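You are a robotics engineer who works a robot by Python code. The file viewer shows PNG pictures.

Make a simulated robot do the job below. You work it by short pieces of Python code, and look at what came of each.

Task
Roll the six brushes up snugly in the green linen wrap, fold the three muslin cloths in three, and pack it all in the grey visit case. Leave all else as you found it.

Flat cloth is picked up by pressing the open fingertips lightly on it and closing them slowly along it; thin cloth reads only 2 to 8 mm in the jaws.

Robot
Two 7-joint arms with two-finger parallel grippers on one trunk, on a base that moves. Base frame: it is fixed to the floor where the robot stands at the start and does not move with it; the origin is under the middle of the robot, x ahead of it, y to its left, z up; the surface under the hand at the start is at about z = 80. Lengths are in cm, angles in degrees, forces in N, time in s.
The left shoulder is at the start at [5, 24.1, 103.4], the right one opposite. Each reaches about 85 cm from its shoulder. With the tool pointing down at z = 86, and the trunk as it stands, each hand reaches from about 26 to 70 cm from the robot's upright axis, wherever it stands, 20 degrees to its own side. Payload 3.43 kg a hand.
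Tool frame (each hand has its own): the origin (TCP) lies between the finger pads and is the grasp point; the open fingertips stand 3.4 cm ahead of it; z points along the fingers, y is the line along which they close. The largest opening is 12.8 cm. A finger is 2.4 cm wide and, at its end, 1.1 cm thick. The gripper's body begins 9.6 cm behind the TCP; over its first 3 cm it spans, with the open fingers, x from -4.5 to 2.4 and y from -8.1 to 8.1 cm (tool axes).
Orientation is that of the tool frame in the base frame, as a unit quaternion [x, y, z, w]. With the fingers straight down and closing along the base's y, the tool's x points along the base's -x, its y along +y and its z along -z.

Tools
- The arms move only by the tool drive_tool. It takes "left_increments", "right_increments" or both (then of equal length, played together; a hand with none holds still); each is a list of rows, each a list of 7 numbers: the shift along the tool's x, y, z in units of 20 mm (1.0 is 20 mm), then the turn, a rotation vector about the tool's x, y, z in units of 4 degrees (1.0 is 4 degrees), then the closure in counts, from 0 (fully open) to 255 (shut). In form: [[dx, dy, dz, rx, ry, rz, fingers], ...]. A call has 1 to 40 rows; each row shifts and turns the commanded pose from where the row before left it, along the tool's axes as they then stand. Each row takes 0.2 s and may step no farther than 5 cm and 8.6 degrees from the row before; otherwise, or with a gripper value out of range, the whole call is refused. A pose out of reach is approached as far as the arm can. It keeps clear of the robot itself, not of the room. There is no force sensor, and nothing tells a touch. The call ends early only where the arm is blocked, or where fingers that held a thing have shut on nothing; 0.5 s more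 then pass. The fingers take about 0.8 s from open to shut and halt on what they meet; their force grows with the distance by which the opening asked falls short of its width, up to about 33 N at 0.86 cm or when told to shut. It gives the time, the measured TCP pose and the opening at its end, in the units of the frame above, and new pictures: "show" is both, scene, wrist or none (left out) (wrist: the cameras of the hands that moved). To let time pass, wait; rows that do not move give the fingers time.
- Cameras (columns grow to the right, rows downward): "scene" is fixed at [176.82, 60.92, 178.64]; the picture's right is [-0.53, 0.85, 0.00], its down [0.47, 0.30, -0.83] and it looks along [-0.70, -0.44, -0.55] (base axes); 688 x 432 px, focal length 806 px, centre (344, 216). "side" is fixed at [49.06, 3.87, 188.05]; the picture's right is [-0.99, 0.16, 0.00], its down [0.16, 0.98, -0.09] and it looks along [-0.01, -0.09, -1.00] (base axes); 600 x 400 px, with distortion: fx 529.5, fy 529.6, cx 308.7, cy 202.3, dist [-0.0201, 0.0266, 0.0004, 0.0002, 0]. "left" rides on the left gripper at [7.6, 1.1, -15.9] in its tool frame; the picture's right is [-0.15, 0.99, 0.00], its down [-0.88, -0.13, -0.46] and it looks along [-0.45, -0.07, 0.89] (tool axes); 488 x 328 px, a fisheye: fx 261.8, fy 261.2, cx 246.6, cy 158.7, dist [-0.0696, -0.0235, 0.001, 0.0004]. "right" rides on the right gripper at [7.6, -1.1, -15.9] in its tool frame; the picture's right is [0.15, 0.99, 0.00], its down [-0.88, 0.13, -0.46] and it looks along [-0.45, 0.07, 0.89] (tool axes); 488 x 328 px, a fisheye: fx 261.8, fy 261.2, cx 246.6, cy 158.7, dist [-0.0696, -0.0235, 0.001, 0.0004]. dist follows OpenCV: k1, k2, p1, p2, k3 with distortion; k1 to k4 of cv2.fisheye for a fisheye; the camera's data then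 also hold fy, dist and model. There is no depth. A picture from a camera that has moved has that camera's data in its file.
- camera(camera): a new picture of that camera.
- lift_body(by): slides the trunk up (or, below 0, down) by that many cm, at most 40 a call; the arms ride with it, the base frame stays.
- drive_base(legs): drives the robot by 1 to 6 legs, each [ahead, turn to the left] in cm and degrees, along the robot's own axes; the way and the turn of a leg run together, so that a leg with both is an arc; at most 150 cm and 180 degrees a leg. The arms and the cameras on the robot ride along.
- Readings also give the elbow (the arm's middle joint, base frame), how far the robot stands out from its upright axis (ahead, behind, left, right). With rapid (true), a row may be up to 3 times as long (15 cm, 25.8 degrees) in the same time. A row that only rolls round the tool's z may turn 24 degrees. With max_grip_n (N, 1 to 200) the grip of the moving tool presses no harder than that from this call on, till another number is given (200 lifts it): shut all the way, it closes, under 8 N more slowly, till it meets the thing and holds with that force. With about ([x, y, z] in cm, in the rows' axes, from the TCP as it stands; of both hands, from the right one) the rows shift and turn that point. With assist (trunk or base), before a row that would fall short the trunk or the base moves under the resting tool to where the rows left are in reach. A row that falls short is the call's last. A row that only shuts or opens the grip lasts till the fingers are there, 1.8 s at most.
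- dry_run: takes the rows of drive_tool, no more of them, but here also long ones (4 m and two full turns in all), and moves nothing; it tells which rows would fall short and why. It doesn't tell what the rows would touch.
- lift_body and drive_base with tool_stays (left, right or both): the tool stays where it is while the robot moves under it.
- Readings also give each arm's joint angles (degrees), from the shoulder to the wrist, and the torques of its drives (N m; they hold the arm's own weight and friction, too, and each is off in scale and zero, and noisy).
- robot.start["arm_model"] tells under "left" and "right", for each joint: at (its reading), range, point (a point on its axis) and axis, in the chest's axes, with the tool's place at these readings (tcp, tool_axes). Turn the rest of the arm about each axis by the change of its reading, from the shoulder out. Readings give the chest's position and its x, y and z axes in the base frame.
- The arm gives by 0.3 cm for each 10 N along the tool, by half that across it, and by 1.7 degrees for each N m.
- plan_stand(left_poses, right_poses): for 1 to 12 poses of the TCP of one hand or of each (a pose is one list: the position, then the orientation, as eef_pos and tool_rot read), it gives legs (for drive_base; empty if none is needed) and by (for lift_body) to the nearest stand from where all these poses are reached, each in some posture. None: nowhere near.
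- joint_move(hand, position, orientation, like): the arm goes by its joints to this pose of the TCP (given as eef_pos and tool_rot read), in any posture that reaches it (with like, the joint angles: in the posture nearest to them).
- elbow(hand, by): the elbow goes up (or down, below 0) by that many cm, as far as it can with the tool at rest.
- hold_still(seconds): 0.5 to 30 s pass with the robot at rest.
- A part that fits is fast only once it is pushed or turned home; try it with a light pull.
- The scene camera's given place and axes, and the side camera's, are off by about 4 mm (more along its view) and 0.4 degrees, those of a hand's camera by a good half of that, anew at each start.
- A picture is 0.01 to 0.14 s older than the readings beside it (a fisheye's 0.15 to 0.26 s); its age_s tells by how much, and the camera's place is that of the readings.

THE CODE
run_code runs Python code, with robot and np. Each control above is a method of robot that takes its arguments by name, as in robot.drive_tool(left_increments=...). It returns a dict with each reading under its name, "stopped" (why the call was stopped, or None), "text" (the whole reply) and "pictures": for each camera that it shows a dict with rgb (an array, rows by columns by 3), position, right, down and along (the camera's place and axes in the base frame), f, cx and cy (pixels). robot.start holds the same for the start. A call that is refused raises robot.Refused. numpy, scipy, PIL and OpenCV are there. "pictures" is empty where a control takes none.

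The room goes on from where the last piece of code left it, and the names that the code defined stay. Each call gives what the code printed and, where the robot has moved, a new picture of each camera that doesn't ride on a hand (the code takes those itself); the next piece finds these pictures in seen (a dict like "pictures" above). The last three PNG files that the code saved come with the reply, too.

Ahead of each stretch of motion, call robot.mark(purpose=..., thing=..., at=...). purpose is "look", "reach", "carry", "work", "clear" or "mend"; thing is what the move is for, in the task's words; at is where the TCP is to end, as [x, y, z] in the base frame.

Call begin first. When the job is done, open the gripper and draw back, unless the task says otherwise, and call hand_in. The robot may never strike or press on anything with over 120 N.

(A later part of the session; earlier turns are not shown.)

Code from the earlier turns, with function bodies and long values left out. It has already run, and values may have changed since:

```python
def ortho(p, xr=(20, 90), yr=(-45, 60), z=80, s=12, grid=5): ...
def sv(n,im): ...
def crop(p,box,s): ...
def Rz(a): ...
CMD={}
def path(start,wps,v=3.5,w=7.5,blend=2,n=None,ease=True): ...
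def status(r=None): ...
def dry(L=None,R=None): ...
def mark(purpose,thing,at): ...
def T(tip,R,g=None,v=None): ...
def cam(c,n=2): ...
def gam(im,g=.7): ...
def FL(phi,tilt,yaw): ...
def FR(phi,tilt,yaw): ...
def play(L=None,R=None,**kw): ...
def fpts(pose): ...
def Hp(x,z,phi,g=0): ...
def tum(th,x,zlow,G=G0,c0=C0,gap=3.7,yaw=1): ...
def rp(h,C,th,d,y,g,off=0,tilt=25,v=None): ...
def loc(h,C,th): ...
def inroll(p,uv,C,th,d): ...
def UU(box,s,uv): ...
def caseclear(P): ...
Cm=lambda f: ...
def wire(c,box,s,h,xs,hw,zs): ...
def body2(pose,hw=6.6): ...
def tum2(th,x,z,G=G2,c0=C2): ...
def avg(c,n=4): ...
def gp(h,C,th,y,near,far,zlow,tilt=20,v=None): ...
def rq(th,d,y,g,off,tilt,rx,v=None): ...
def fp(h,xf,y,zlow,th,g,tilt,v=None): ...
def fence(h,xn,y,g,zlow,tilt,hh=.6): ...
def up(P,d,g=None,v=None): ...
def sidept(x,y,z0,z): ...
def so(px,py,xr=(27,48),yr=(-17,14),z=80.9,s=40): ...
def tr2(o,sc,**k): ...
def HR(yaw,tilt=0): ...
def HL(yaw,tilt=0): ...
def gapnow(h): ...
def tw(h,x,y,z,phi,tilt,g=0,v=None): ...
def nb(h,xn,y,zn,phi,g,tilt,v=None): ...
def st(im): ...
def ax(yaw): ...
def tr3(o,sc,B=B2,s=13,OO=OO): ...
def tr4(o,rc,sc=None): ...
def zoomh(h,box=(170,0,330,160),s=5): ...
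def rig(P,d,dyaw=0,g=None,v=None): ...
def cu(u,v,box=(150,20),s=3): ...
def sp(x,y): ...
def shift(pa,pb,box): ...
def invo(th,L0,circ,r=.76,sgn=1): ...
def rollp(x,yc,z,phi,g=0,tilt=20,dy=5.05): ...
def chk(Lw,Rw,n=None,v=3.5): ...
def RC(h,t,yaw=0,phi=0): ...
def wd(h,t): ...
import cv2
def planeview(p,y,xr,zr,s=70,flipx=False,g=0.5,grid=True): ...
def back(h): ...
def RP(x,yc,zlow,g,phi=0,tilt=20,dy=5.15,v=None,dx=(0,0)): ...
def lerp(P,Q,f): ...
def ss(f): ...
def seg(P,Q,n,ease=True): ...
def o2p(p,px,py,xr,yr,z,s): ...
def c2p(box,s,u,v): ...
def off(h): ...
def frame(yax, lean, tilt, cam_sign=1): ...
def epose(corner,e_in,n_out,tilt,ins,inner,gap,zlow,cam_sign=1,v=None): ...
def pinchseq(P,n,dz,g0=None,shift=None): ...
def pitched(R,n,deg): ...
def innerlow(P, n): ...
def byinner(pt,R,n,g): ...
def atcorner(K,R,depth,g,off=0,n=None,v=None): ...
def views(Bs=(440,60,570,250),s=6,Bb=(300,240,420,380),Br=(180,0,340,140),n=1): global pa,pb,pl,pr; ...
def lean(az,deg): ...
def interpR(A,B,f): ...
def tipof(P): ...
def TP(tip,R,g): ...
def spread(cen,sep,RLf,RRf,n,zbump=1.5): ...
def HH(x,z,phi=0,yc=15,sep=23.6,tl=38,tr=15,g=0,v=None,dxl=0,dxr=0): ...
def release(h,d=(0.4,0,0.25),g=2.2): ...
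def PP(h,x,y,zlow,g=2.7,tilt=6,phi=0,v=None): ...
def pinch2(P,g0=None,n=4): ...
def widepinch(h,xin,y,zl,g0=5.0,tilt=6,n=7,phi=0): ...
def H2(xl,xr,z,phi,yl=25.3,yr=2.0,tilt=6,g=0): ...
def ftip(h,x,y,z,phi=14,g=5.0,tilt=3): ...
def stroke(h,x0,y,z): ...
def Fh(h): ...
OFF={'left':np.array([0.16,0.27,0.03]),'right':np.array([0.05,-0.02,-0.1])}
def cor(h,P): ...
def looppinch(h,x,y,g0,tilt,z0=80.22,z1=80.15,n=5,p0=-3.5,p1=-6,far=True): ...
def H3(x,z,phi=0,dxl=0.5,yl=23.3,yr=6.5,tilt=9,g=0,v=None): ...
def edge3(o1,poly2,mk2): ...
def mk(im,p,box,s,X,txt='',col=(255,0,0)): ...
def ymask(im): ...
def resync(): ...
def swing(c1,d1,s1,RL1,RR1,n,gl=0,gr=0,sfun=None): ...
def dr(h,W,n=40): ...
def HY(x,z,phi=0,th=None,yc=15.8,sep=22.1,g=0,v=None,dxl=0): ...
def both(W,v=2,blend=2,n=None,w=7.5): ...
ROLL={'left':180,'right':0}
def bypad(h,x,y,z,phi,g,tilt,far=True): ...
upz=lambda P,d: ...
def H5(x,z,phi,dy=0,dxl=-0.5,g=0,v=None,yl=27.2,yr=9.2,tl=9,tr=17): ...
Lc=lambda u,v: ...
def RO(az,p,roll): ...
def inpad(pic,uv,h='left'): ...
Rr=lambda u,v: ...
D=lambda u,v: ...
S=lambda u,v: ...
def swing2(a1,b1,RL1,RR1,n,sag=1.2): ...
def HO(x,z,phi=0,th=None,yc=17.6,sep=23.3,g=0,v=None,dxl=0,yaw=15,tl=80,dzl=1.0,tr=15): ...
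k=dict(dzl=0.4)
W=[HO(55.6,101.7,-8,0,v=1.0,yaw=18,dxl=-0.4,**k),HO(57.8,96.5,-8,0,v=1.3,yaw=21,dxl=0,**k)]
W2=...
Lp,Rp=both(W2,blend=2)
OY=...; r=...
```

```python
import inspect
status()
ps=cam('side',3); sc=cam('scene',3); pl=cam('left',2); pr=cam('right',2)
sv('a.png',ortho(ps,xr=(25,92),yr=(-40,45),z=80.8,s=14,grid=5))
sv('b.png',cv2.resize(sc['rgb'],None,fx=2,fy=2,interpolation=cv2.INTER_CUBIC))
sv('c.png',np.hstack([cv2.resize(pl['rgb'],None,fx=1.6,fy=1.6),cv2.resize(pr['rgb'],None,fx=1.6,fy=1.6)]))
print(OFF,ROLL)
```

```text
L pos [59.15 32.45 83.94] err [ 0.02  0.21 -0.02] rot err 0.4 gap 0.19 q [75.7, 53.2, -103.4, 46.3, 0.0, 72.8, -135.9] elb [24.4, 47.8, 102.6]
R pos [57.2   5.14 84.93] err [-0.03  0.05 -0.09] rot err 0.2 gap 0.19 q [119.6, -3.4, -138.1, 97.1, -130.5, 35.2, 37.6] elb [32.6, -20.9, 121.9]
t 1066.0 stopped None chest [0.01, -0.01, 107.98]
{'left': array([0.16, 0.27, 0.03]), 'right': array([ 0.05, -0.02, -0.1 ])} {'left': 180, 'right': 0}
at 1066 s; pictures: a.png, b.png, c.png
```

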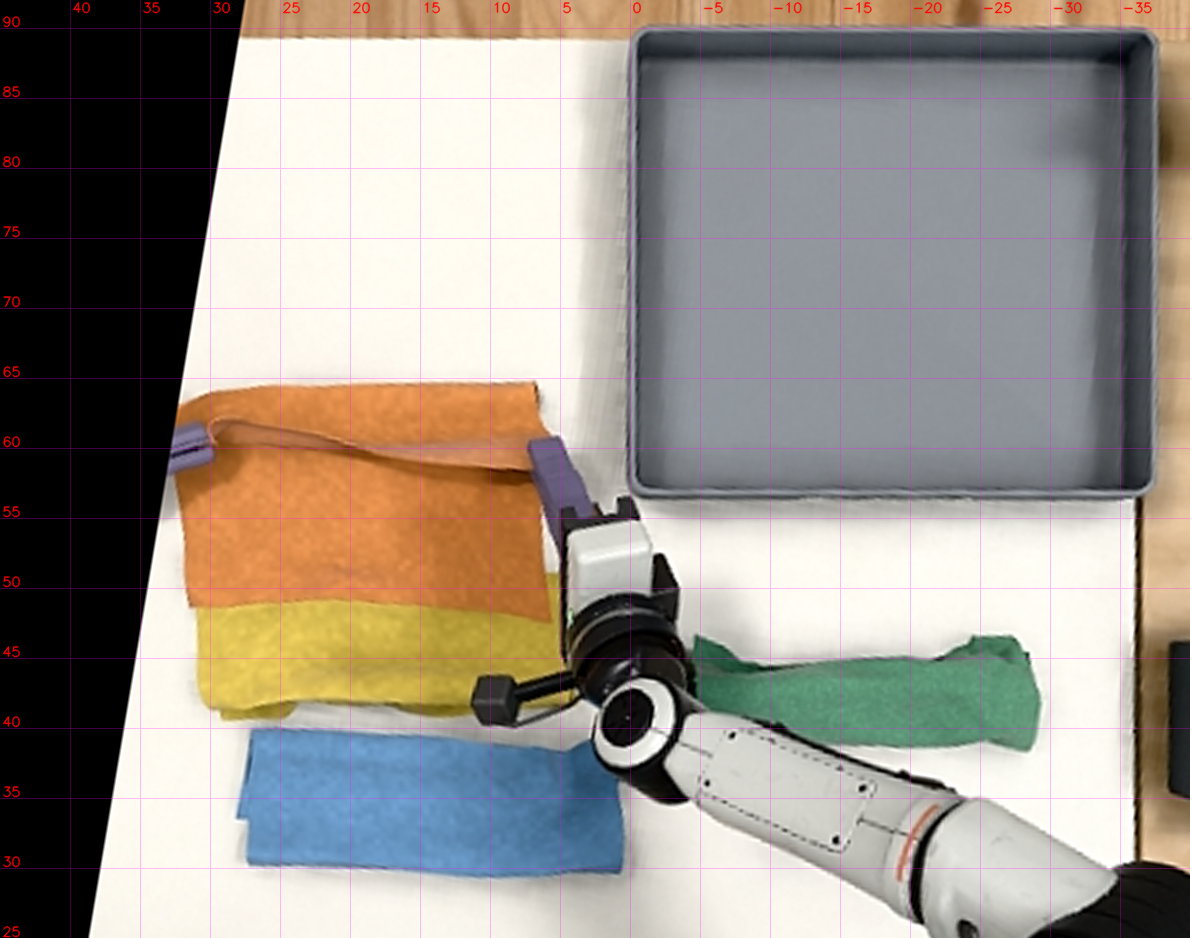

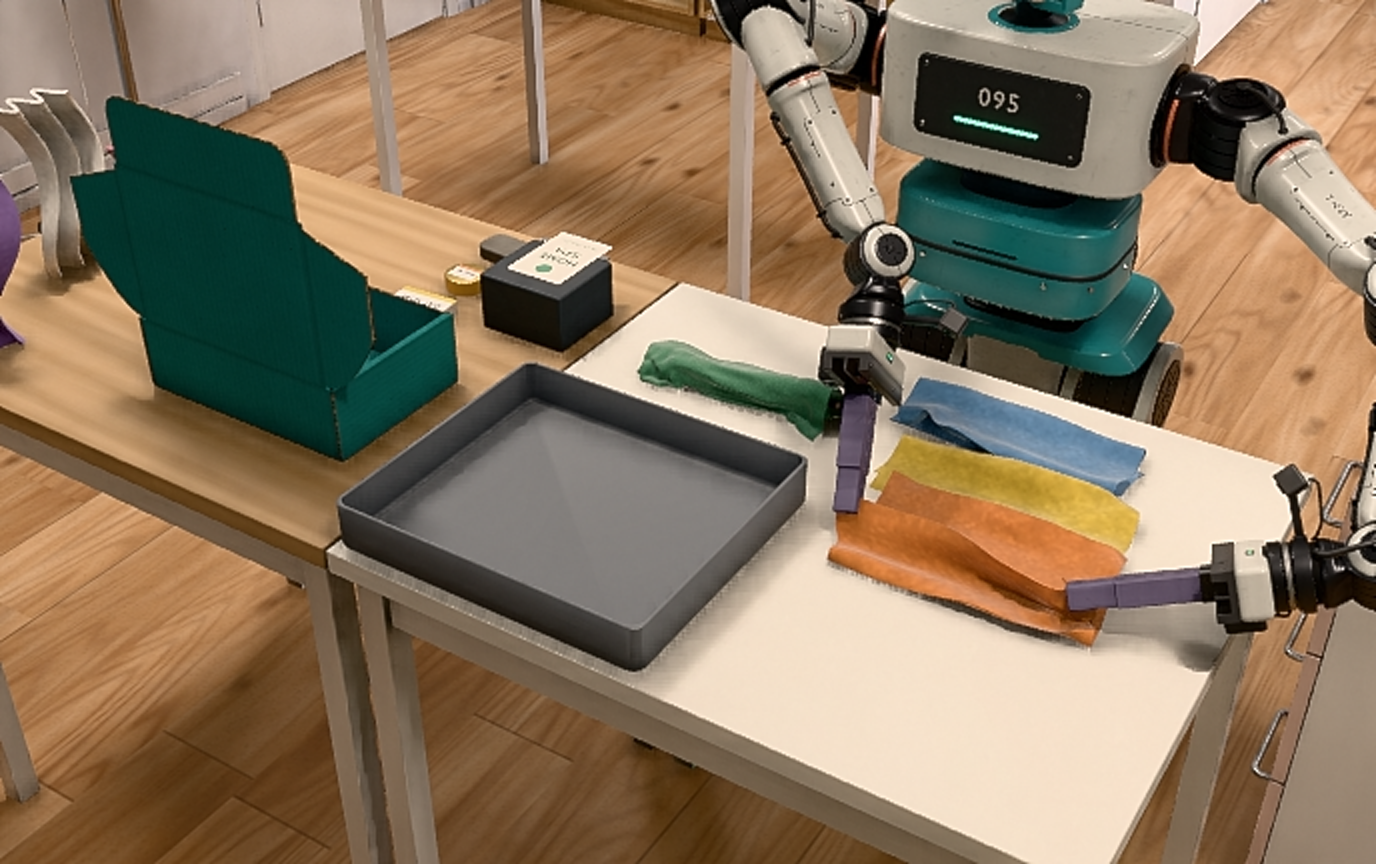

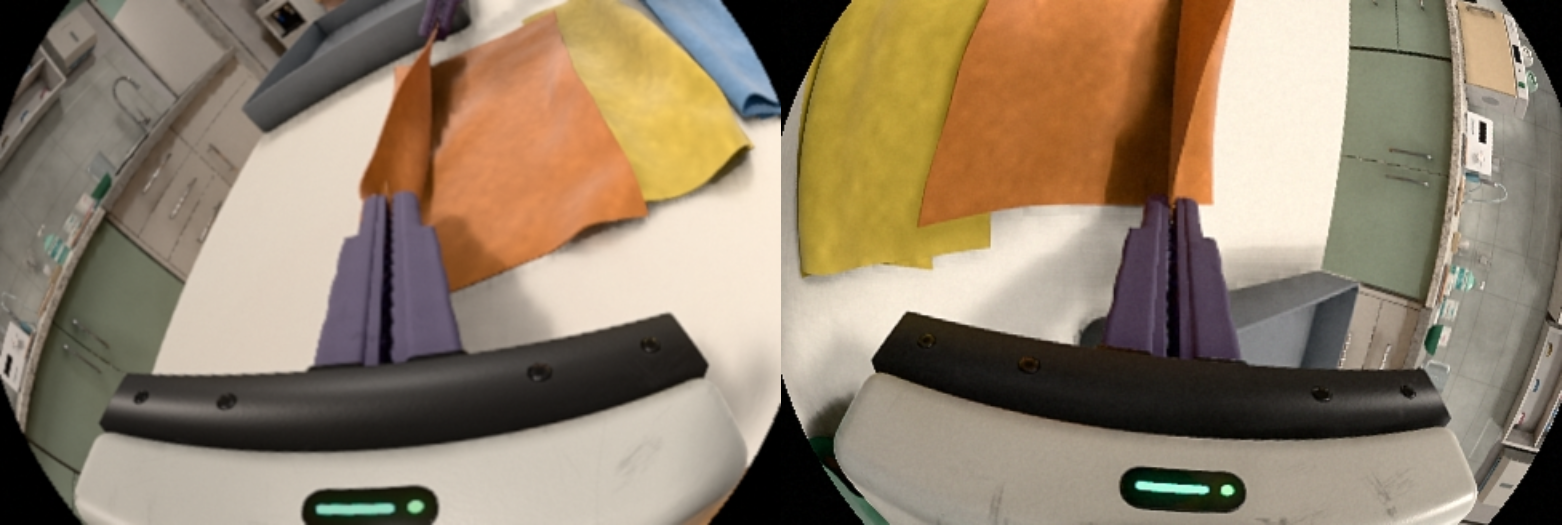

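```python
sc=cam('scene',6); ps=cam('side',6)
sv('a.png',crop(sc,(400,215,600,340),7))
sv('b.png',ortho(ps,xr=(44,70),yr=(0,36),z=80.8,s=32,grid=1))
pl=cam('left',4)
sv('c.png',crop(pl,(150,0,420,220),5))
print(tipof(CMD['left']),CMD['left'][1]); print(tipof(CMD['right']),CMD['right'][1])
```

```text
[60.24 29.18 82.97] [[-0.32 -0.89  0.33]
 [-0.4  -0.19 -0.9 ]
 [ 0.86 -0.42 -0.29]]
[59.55  5.97 82.7 ] [[-0.18  0.71  0.68]
 [ 0.97  0.    0.26]
 [ 0.18  0.71 -0.68]]
at 1066 s; pictures: a.png, b.png, c.png
```

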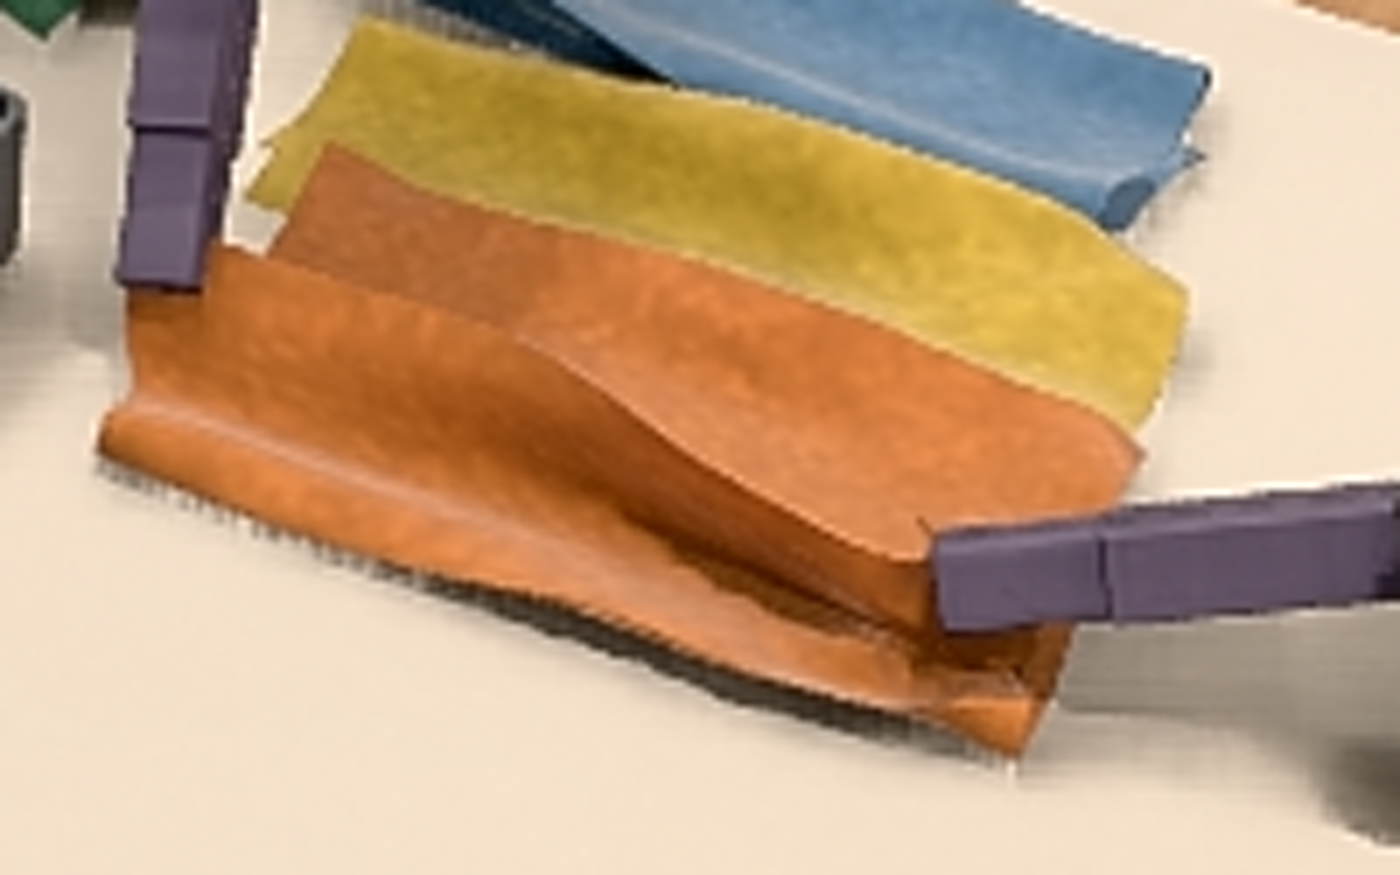

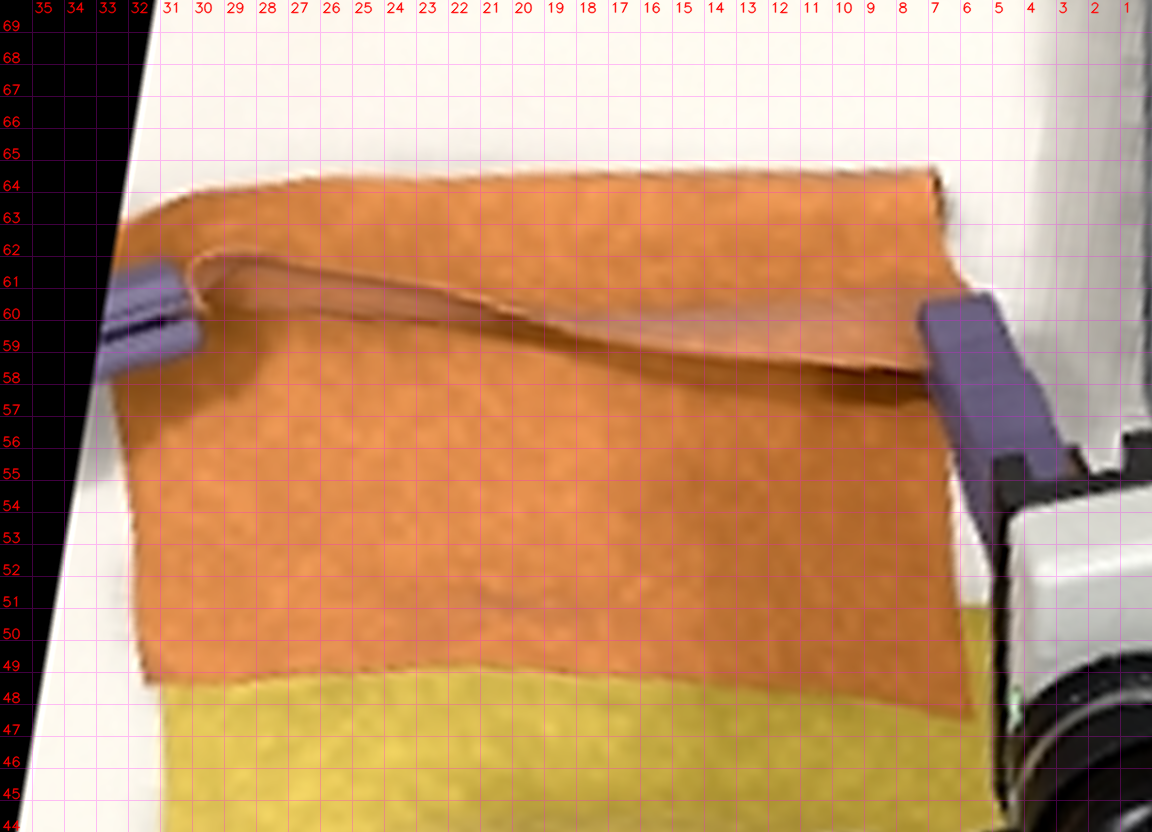

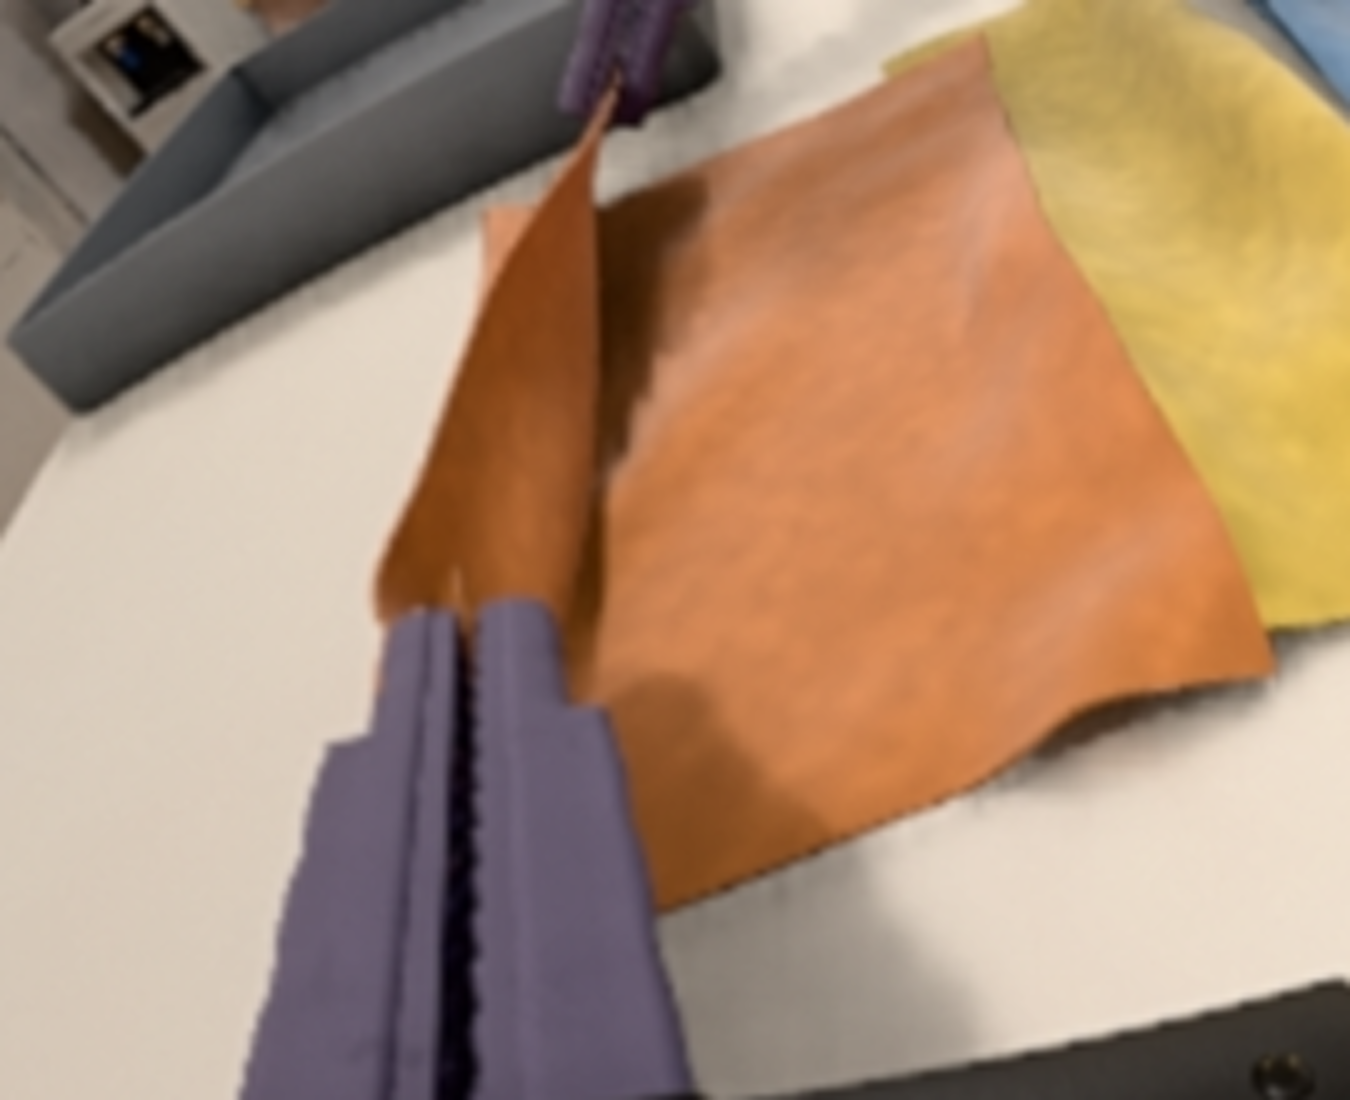

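```python
def LO(x,y,z,th=26,yaw=20,tl=73,g=0,v=None):
    a=cor('left',T((x,y,z),Rz(yaw)@FL(0,tl,0)@Rz(th),g)); return a+((v,) if v else ())
def ROo(x,y,z,phi=-45,tr=15,g=0,v=None,yaw=0):
    a=cor('right',T((x,y,z),Rz(yaw)@FR(phi,tr,0),g)); return a+((v,) if v else ())
W=[(LO(62.6,30.2,85.4,th=24,yaw=21,tl=73),ROo(59.5,5.95,83.4)),(LO(62.0,30.4,83.1,th=31,yaw=21,tl=70),ROo(58.8,5.95,82.3))]
L,R=both(W,v=0.9,blend=2)
r=dry(L,R)
print(min(body2(p,8.1)[:,2].min() for p in L),min(body2(p)[:,2].min() for p in L), body2(CMD['left'])[:,2].min(), caseclear(R))
```

```text
9 rows; every row is in reach
81.2920363761548 81.786416541354 81.64533832875925 7.81
at 1066 s; pictures: scene, side
```

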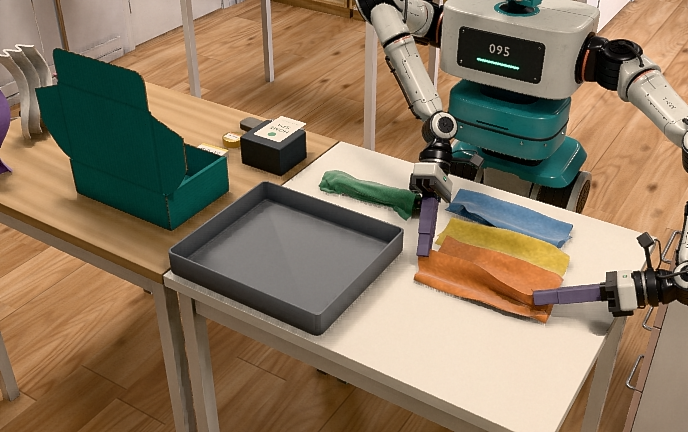

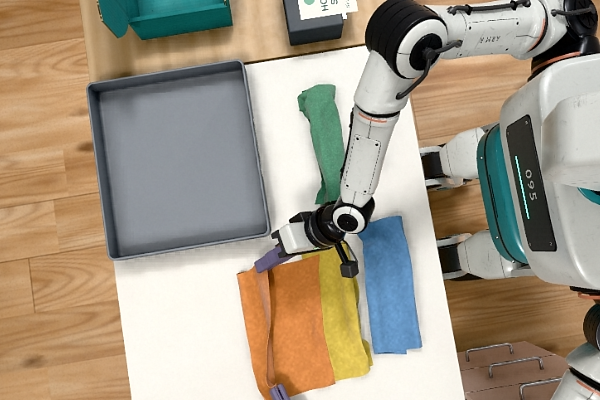

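```python
mark('work','orange muslin cloth: even out the first fold',L[-1][0])
r=play(L,R); status()
def look3(xr=(44,70),yr=(0,36),box=(400,215,600,340),s=32):
    global ps,sc,pl,pr
    sc=cam('scene',4); ps=cam('side',4); pl=cam('left',2); pr=cam('right',2)
    sv('a.png',crop(sc,box,int(1400/(box[2]-box[0]))))
    sv('b.png',ortho(ps,xr=xr,yr=yr,z=80.8,s=s,grid=1 if s>=25 else 2))
    sv('c.png',np.hstack([cv2.resize(pl['rgb'],None,fx=1.7,fy=1.7,interpolation=cv2.INTER_CUBIC),cv2.resize(pr['rgb'],None,fx=1.7,fy=1.7,interpolation=cv2.INTER_CUBIC)]))
look3()
```

```text
L pos [60.74 33.03 84.35] err [ 0.04 -0.08  0.12] rot err 1.1 gap 0.19 q [77.0, 49.6, -103.6, 39.7, -2.3, 75.2, -138.1] elb [25.9, 46.5, 102.7]
R pos [56.41  5.33 84.68] err [-0.02  0.24 -0.04] rot err 0.5 gap 0.19 q [110.4, 4.8, -126.6, 98.5, -133.0, 45.7, 26.7] elb [34.5, -25.1, 117.7]
t 1068.0 stopped None chest [0.01, -0.01, 108.0]
wall 10 s, rows 9
L pos [60.74 33.03 84.35] err [ 0.04 -0.08  0.12] rot err 1.1 gap 0.19 q [77.0, 49.6, -103.6, 39.7, -2.3, 75.2, -138.1] elb [25.9, 46.5, 102.7]
R pos [56.41  5.33 84.68] err [-0.02  0.24 -0.04] rot err 0.5 gap 0.19 q [110.4, 4.8, -126.6, 98.5, -133.0, 45.7, 26.7] elb [34.5, -25.1, 117.7]
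t 1068.0 stopped None chest [0.01, -0.01, 108.0]
at 1068 s; pictures: scene, side, a.png, b.png, c.png
```

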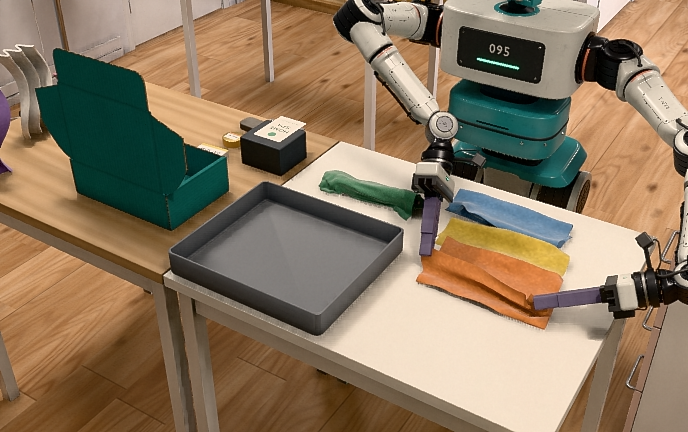

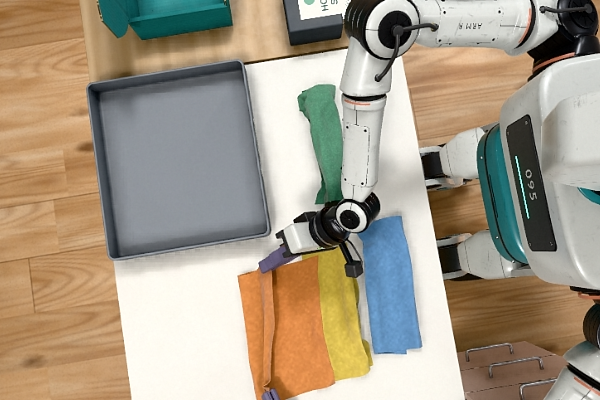

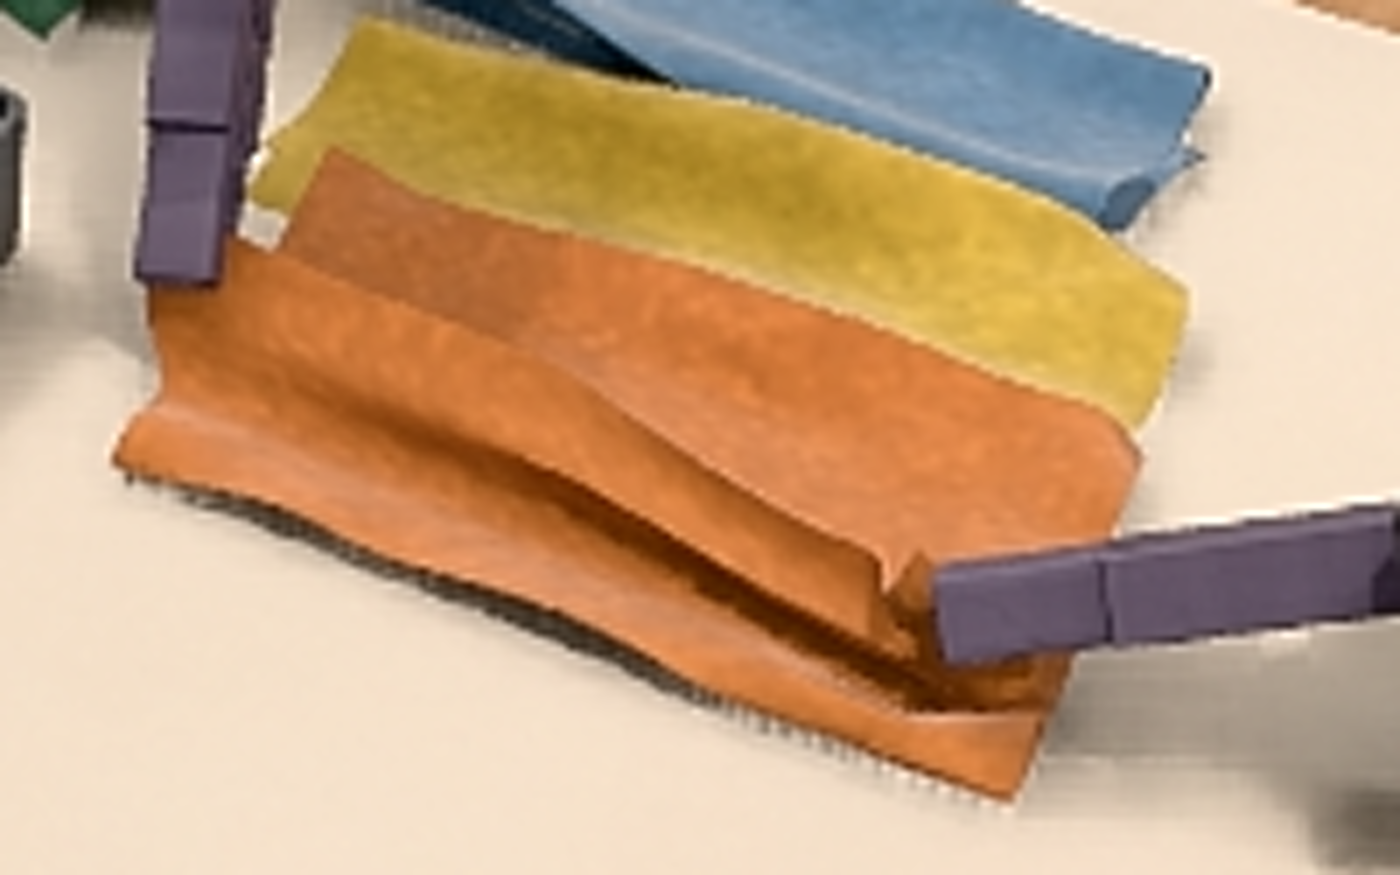

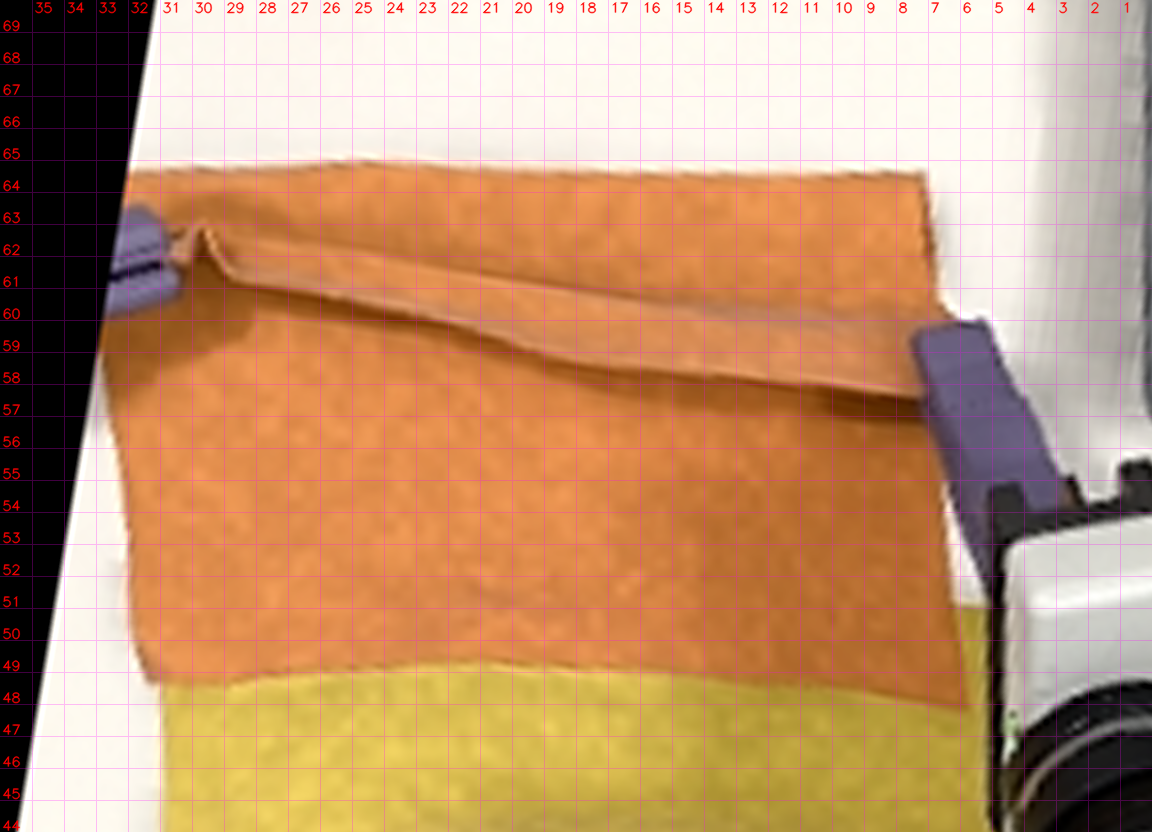

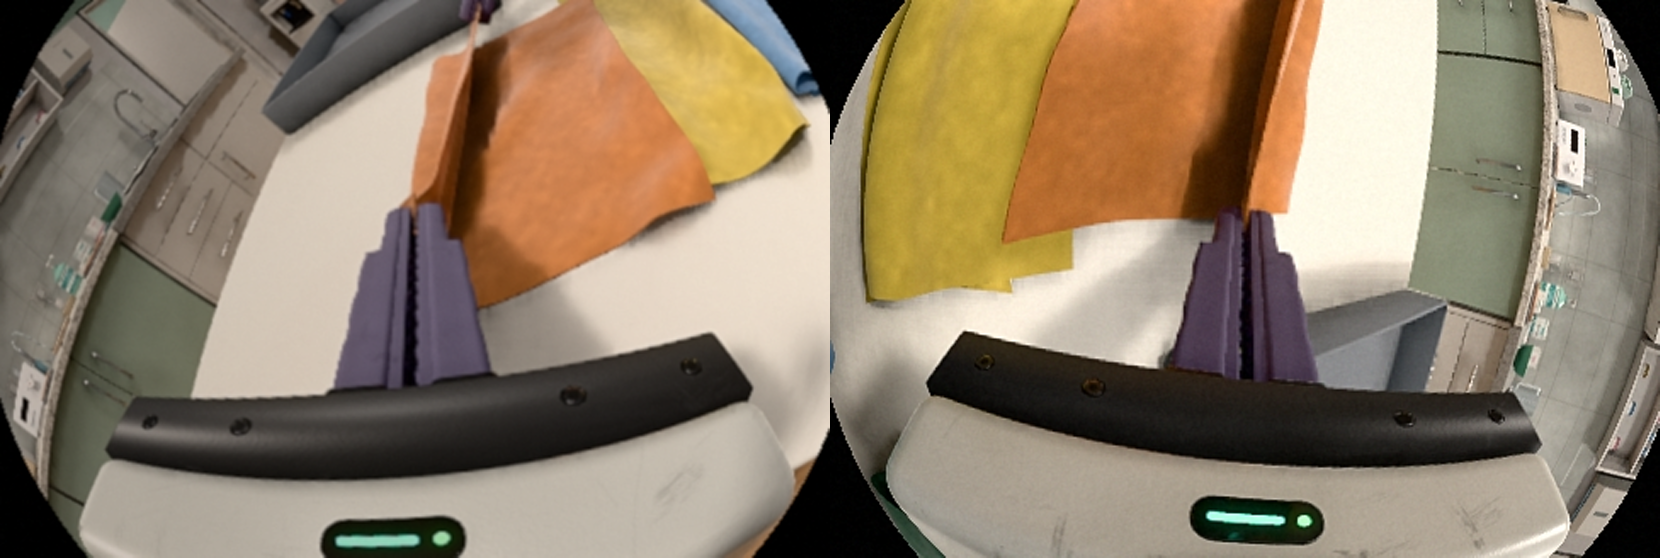

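```python
ROLL['left']=0
PL=CMD['left']; PR=CMD['right']
zl=PL[1][:,2]; zr=PR[1][:,2]
L=[(PL[0]+np.array([-0.15,0.05,0.1]),PL[1],1.5),(PL[0]+np.array([-0.4,0.15,0.25]),PL[1],2.2),(PL[0]+np.array([-0.6,0.3,0.3]),PL[1],2.2)]
l1=(PL[0]+np.array([-0.8,0.3,0.4])-3.6*zl,PL[1],2.2,1.0)
l2=LO(60.0,34.0,87.5,th=15,yaw=18,tl=58,g=3.0,v=1.6)
L+=path(L[-1],[l1,l2],v=1.4,blend=2)
R=[PR]*5
R+=release('right',d=(-0.4,0,0.25))
r1=(R[-1][0]-2.2*zr+np.array([0,-0.5,0.3]),PR[1],2.2,1.0)
r2=ROo(57.5,5.5,87.5,phi=-33,tr=19,g=3.0,v=1.6)
R+=path(R[-1],[r1,r2],v=1.4,blend=2)
print(len(L),len(R))
r=dry(L,R)
print(min(body2(p,8.1)[:,2].min() for p in L), caseclear(R))
if 'every row' in r['text']:
    mark('clear','orange muslin cloth',L[-1][0])
    r=play(L,R); look3()
```

```text
12 16
16 rows; every row is in reach
81.60181244121125 8.11
L pos [59.04 36.76 89.3 ] err [0.09 0.29 0.03] rot err 0.2 gap 3.09 q [93.6, 54.3, -114.8, 45.6, -12.9, 77.3, -113.4] elb [24.6, 48.2, 108.4]
R pos [55.66  4.46 90.2 ] err [-0.04  0.05 -0.1 ] rot err 0.4 gap 3.0 q [118.8, 10.5, -123.6, 96.3, -99.7, 37.4, 0.2] elb [32.5, -28.1, 121.8]
t 1071.4 stopped None chest [0.01, -0.01, 107.96]
wall 13 s, rows 16
at 1071 s; pictures: scene, side, a.png, b.png, c.png
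```

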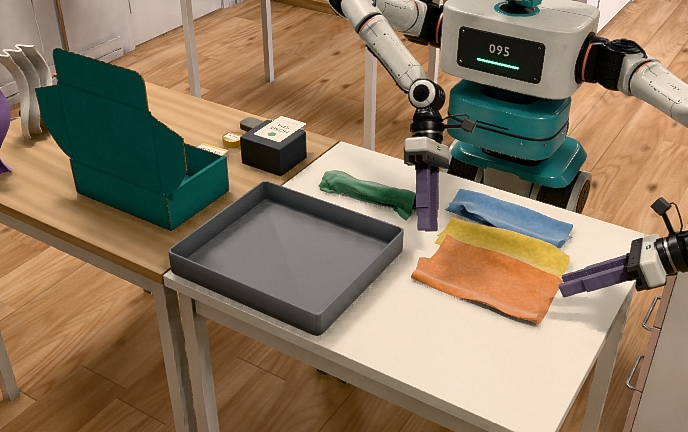

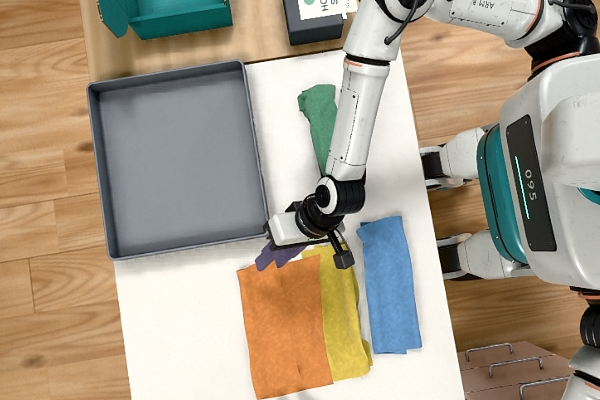

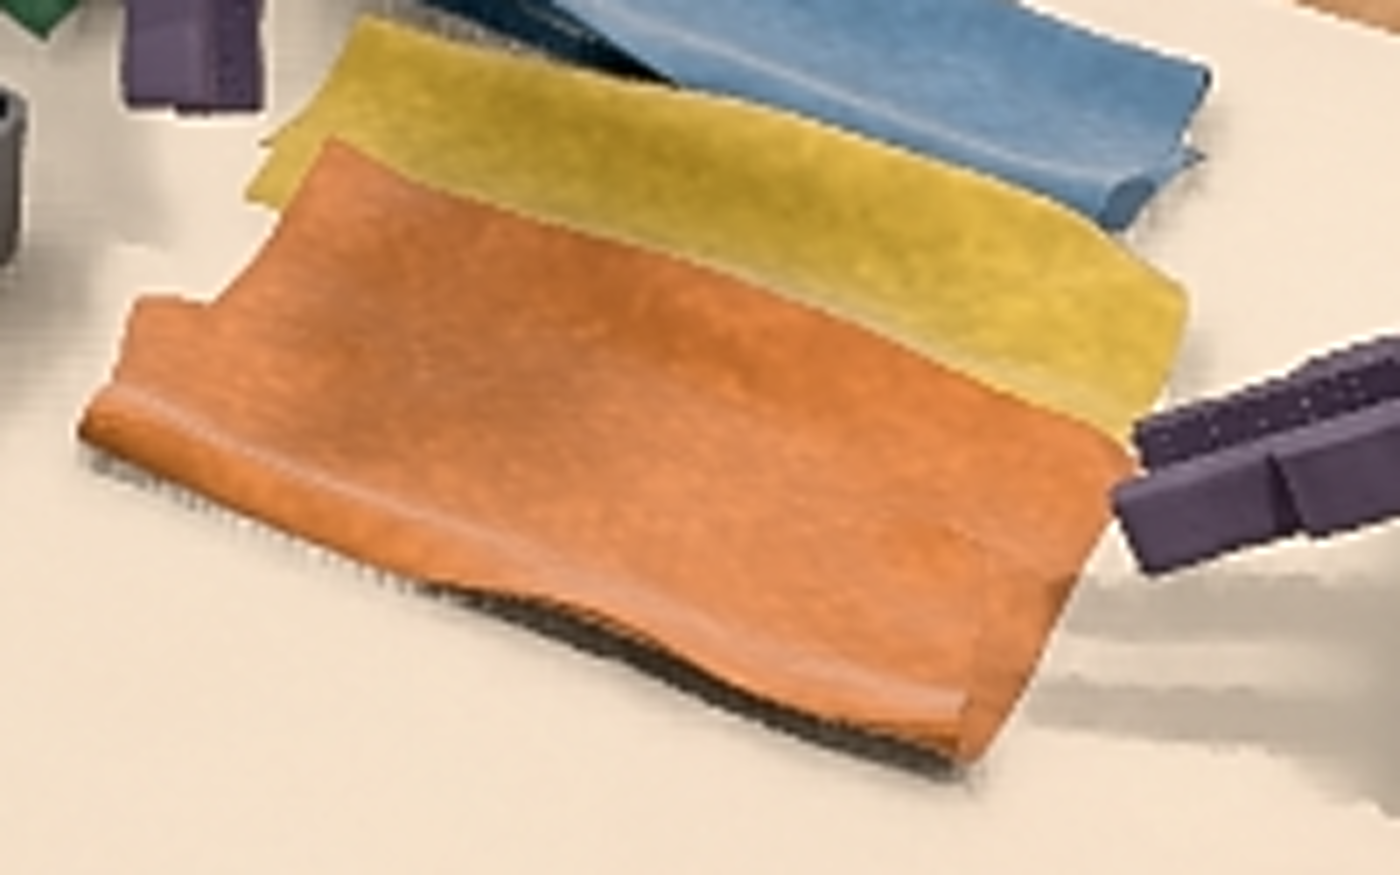

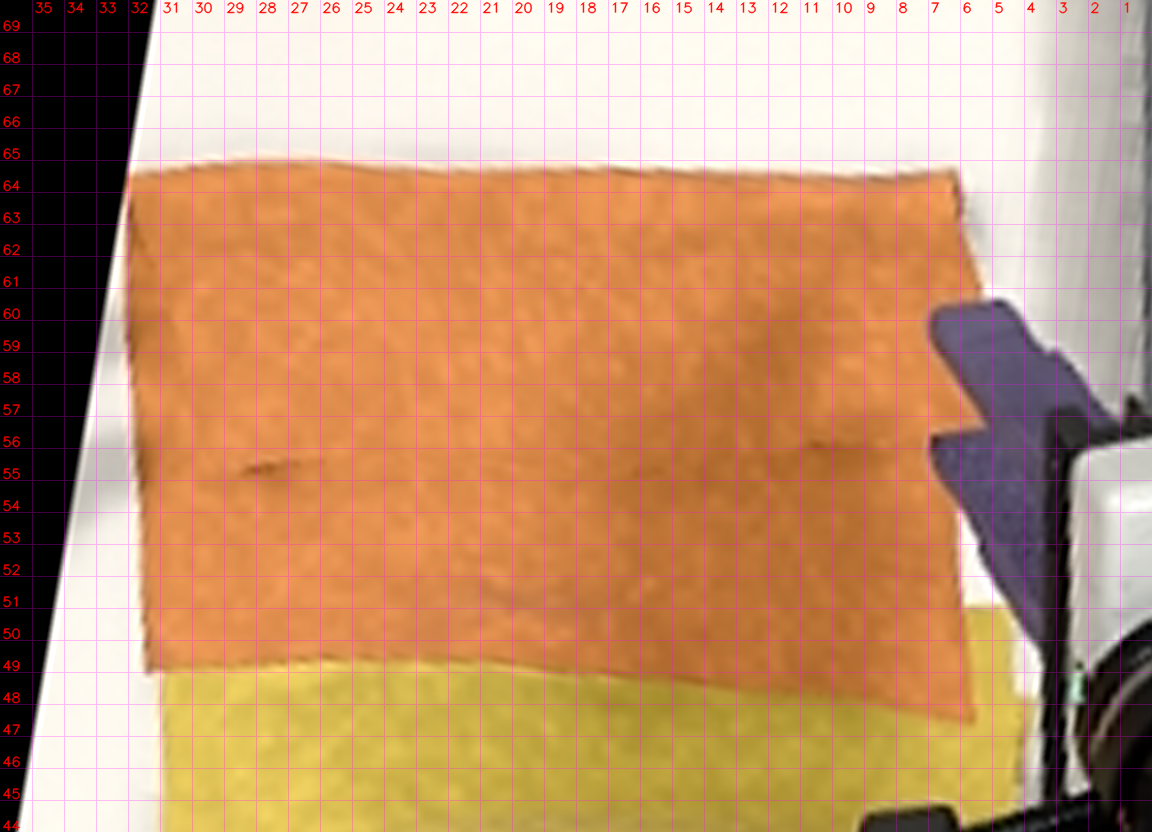

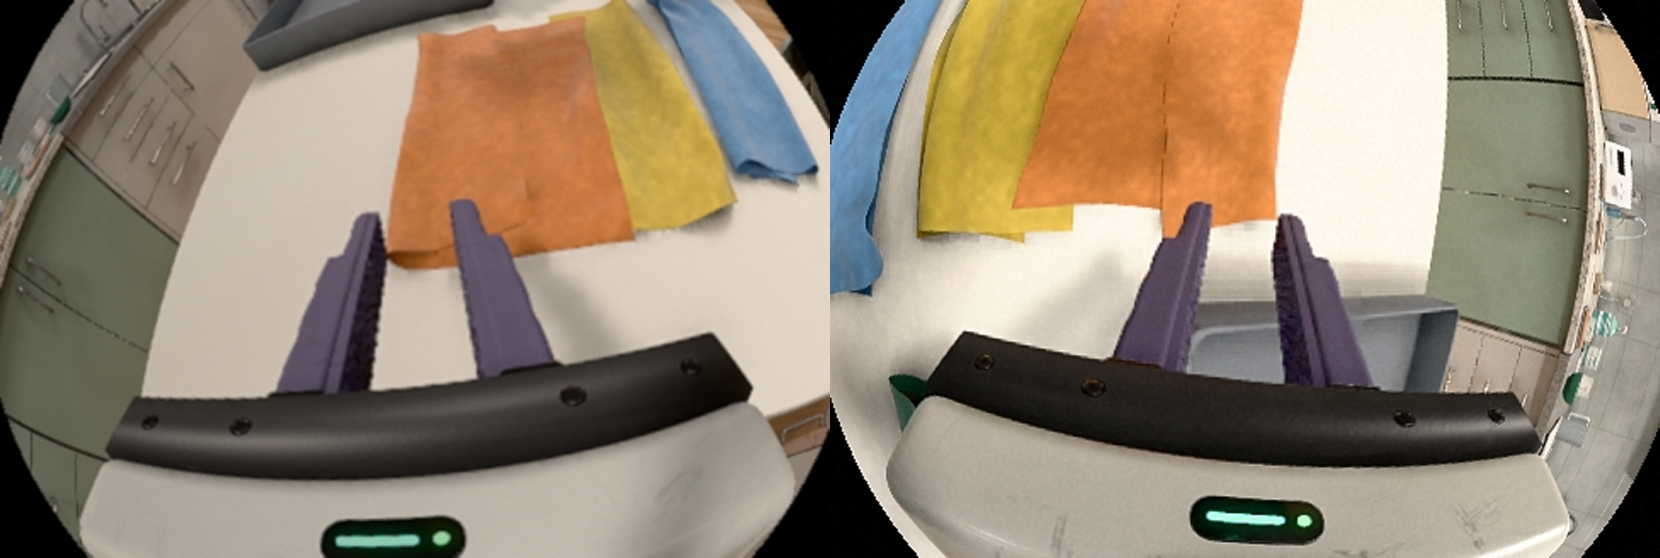

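```python
def padpose(h,x,y,z,phi,g,tilt,yaw=0,near=True):
    """lowest inner corner of the near (or far) finger at x,y,z"""
    R=Rz(yaw)@Fh(h)(phi,tilt,0)
    s=1 if R[0,1]>0 else -1          # +tool y points to +x ?
    sy=-s if near else s
    c=[R@np.array([sx*1.2,sy*g/2,3.4]) for sx in(1,-1)]
    q=min(c,key=lambda a:a[2])
    return cor(h,(np.array([x,y,z])-q,R,g))
def lpinch(h,x,y,g0,tilt,yaw,z0=80.22,z1=80.15,n=5,p0=3,p1=4.5,near=True):
    out=[padpose(h,x,y,z0,p0,g0,tilt,yaw,near)]
    gs=list(np.linspace(g0,1.3,n+1)[1:])+[0.8,0.45,0.45]
    for i,g in enumerate(gs):
        f=(i+1)/len(gs); p=padpose(h,x,y,z0+(z1-z0)*f,p0+(p1-p0)*f,g,tilt,yaw,near)
        out.append((p[0],p[1],g if g>=1.29 else 0))
    return out
SH={'left':np.array([5,24.1,108]),'right':np.array([5,-24.1,108])}
def wr(h,P): return round(float(np.linalg.norm(tipof(P)-27*P[1][:,2]-SH[h])),1)
PLn=lpinch('left',62.1,27.4,3.7,20,15); PRn=lpinch('right',61.9,10.2,3.7,33,-18)
for h,P in(('left',PLn),('right',PRn)):
    print(h,wr(h,P[0]),wr(h,P[-1]),np.round(fpts(P[0])+OFF[h],2)[np.argsort(fpts(P[0])[:,2])][:4].tolist(),caseclear(P))
up=lambda P,d,v=None:(P[0]+np.array([0,0,d]),P[1],P[2])+((v,) if v else ())
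W=[(up(PLn[0],5.0),up(PRn[0],5.0)),(up(PLn[0],1.8,1.3),up(PRn[0],1.8,1.3))]
L,R=both(W,v=2,blend=2)
r=dry(L+PLn,R+PRn); print(caseclear(R))
```

```text
left 59.1 58.2 [[66.73, 28.64, 79.97], [65.67, 28.36, 80.03], [62.1, 27.4, 80.22], [61.04, 27.12, 80.28]] 99
right 59.3 58.5 [[66.46, 8.72, 79.97], [65.41, 9.06, 80.03], [61.9, 10.2, 80.22], [60.86, 10.54, 80.28]] 3.82
19 rows; every row is in reach
5.66
at 1071 s; pictures: scene, side
```

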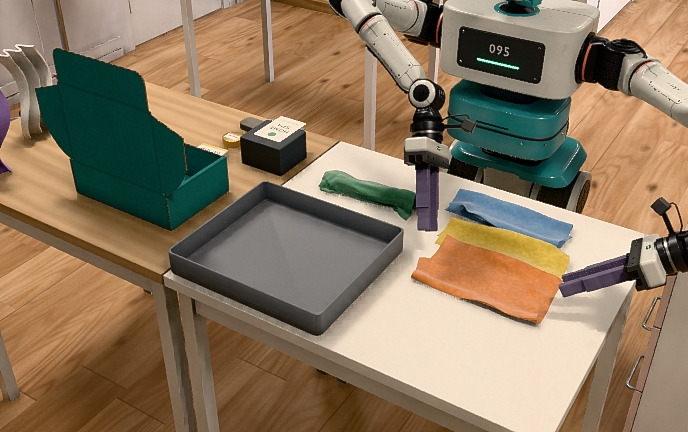

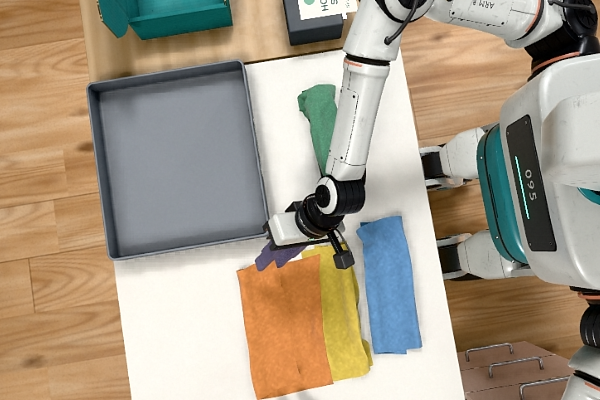

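```python
PLn=lpinch('left',62.1,28.1,3.7,20,15); PRn=lpinch('right',61.9,9.8,3.7,33,-18)
W=[(up(PLn[0],5.0),up(PRn[0],5.0)),(up(PLn[0],1.8,1.3),up(PRn[0],1.8,1.3))]
L,R=both(W,v=2,blend=2)
r=dry(L+PLn,R+PRn); print(caseclear(R+PRn))
if 'every row' in r['text']:
    mark('reach','orange muslin cloth: folded edge',PLn[0][0])
    r=play(L,R); look3()
```

```text
19 rows; every row is in reach
3.77
L pos [63.89 28.7  85.53] err [-0.01  0.31  0.04] rot err 0.1 gap 3.78 q [99.0, 27.5, -121.8, 35.4, -42.2, 78.2, -74.7] elb [33.1, 36.9, 111.3]
R pos [63.5   8.41 85.38] err [-0.02  0.02 -0.14] rot err 0.2 gap 3.61 q [91.0, -1.7, -101.8, 37.5, -56.6, 58.6, -40.6] elb [35.9, -21.2, 108.1]
t 1073.8 stopped None chest [-0.01, 0.0, 107.95]
wall 3 s, rows 10
at 1074 s; pictures: scene, side, a.png, b.png, c.png
```

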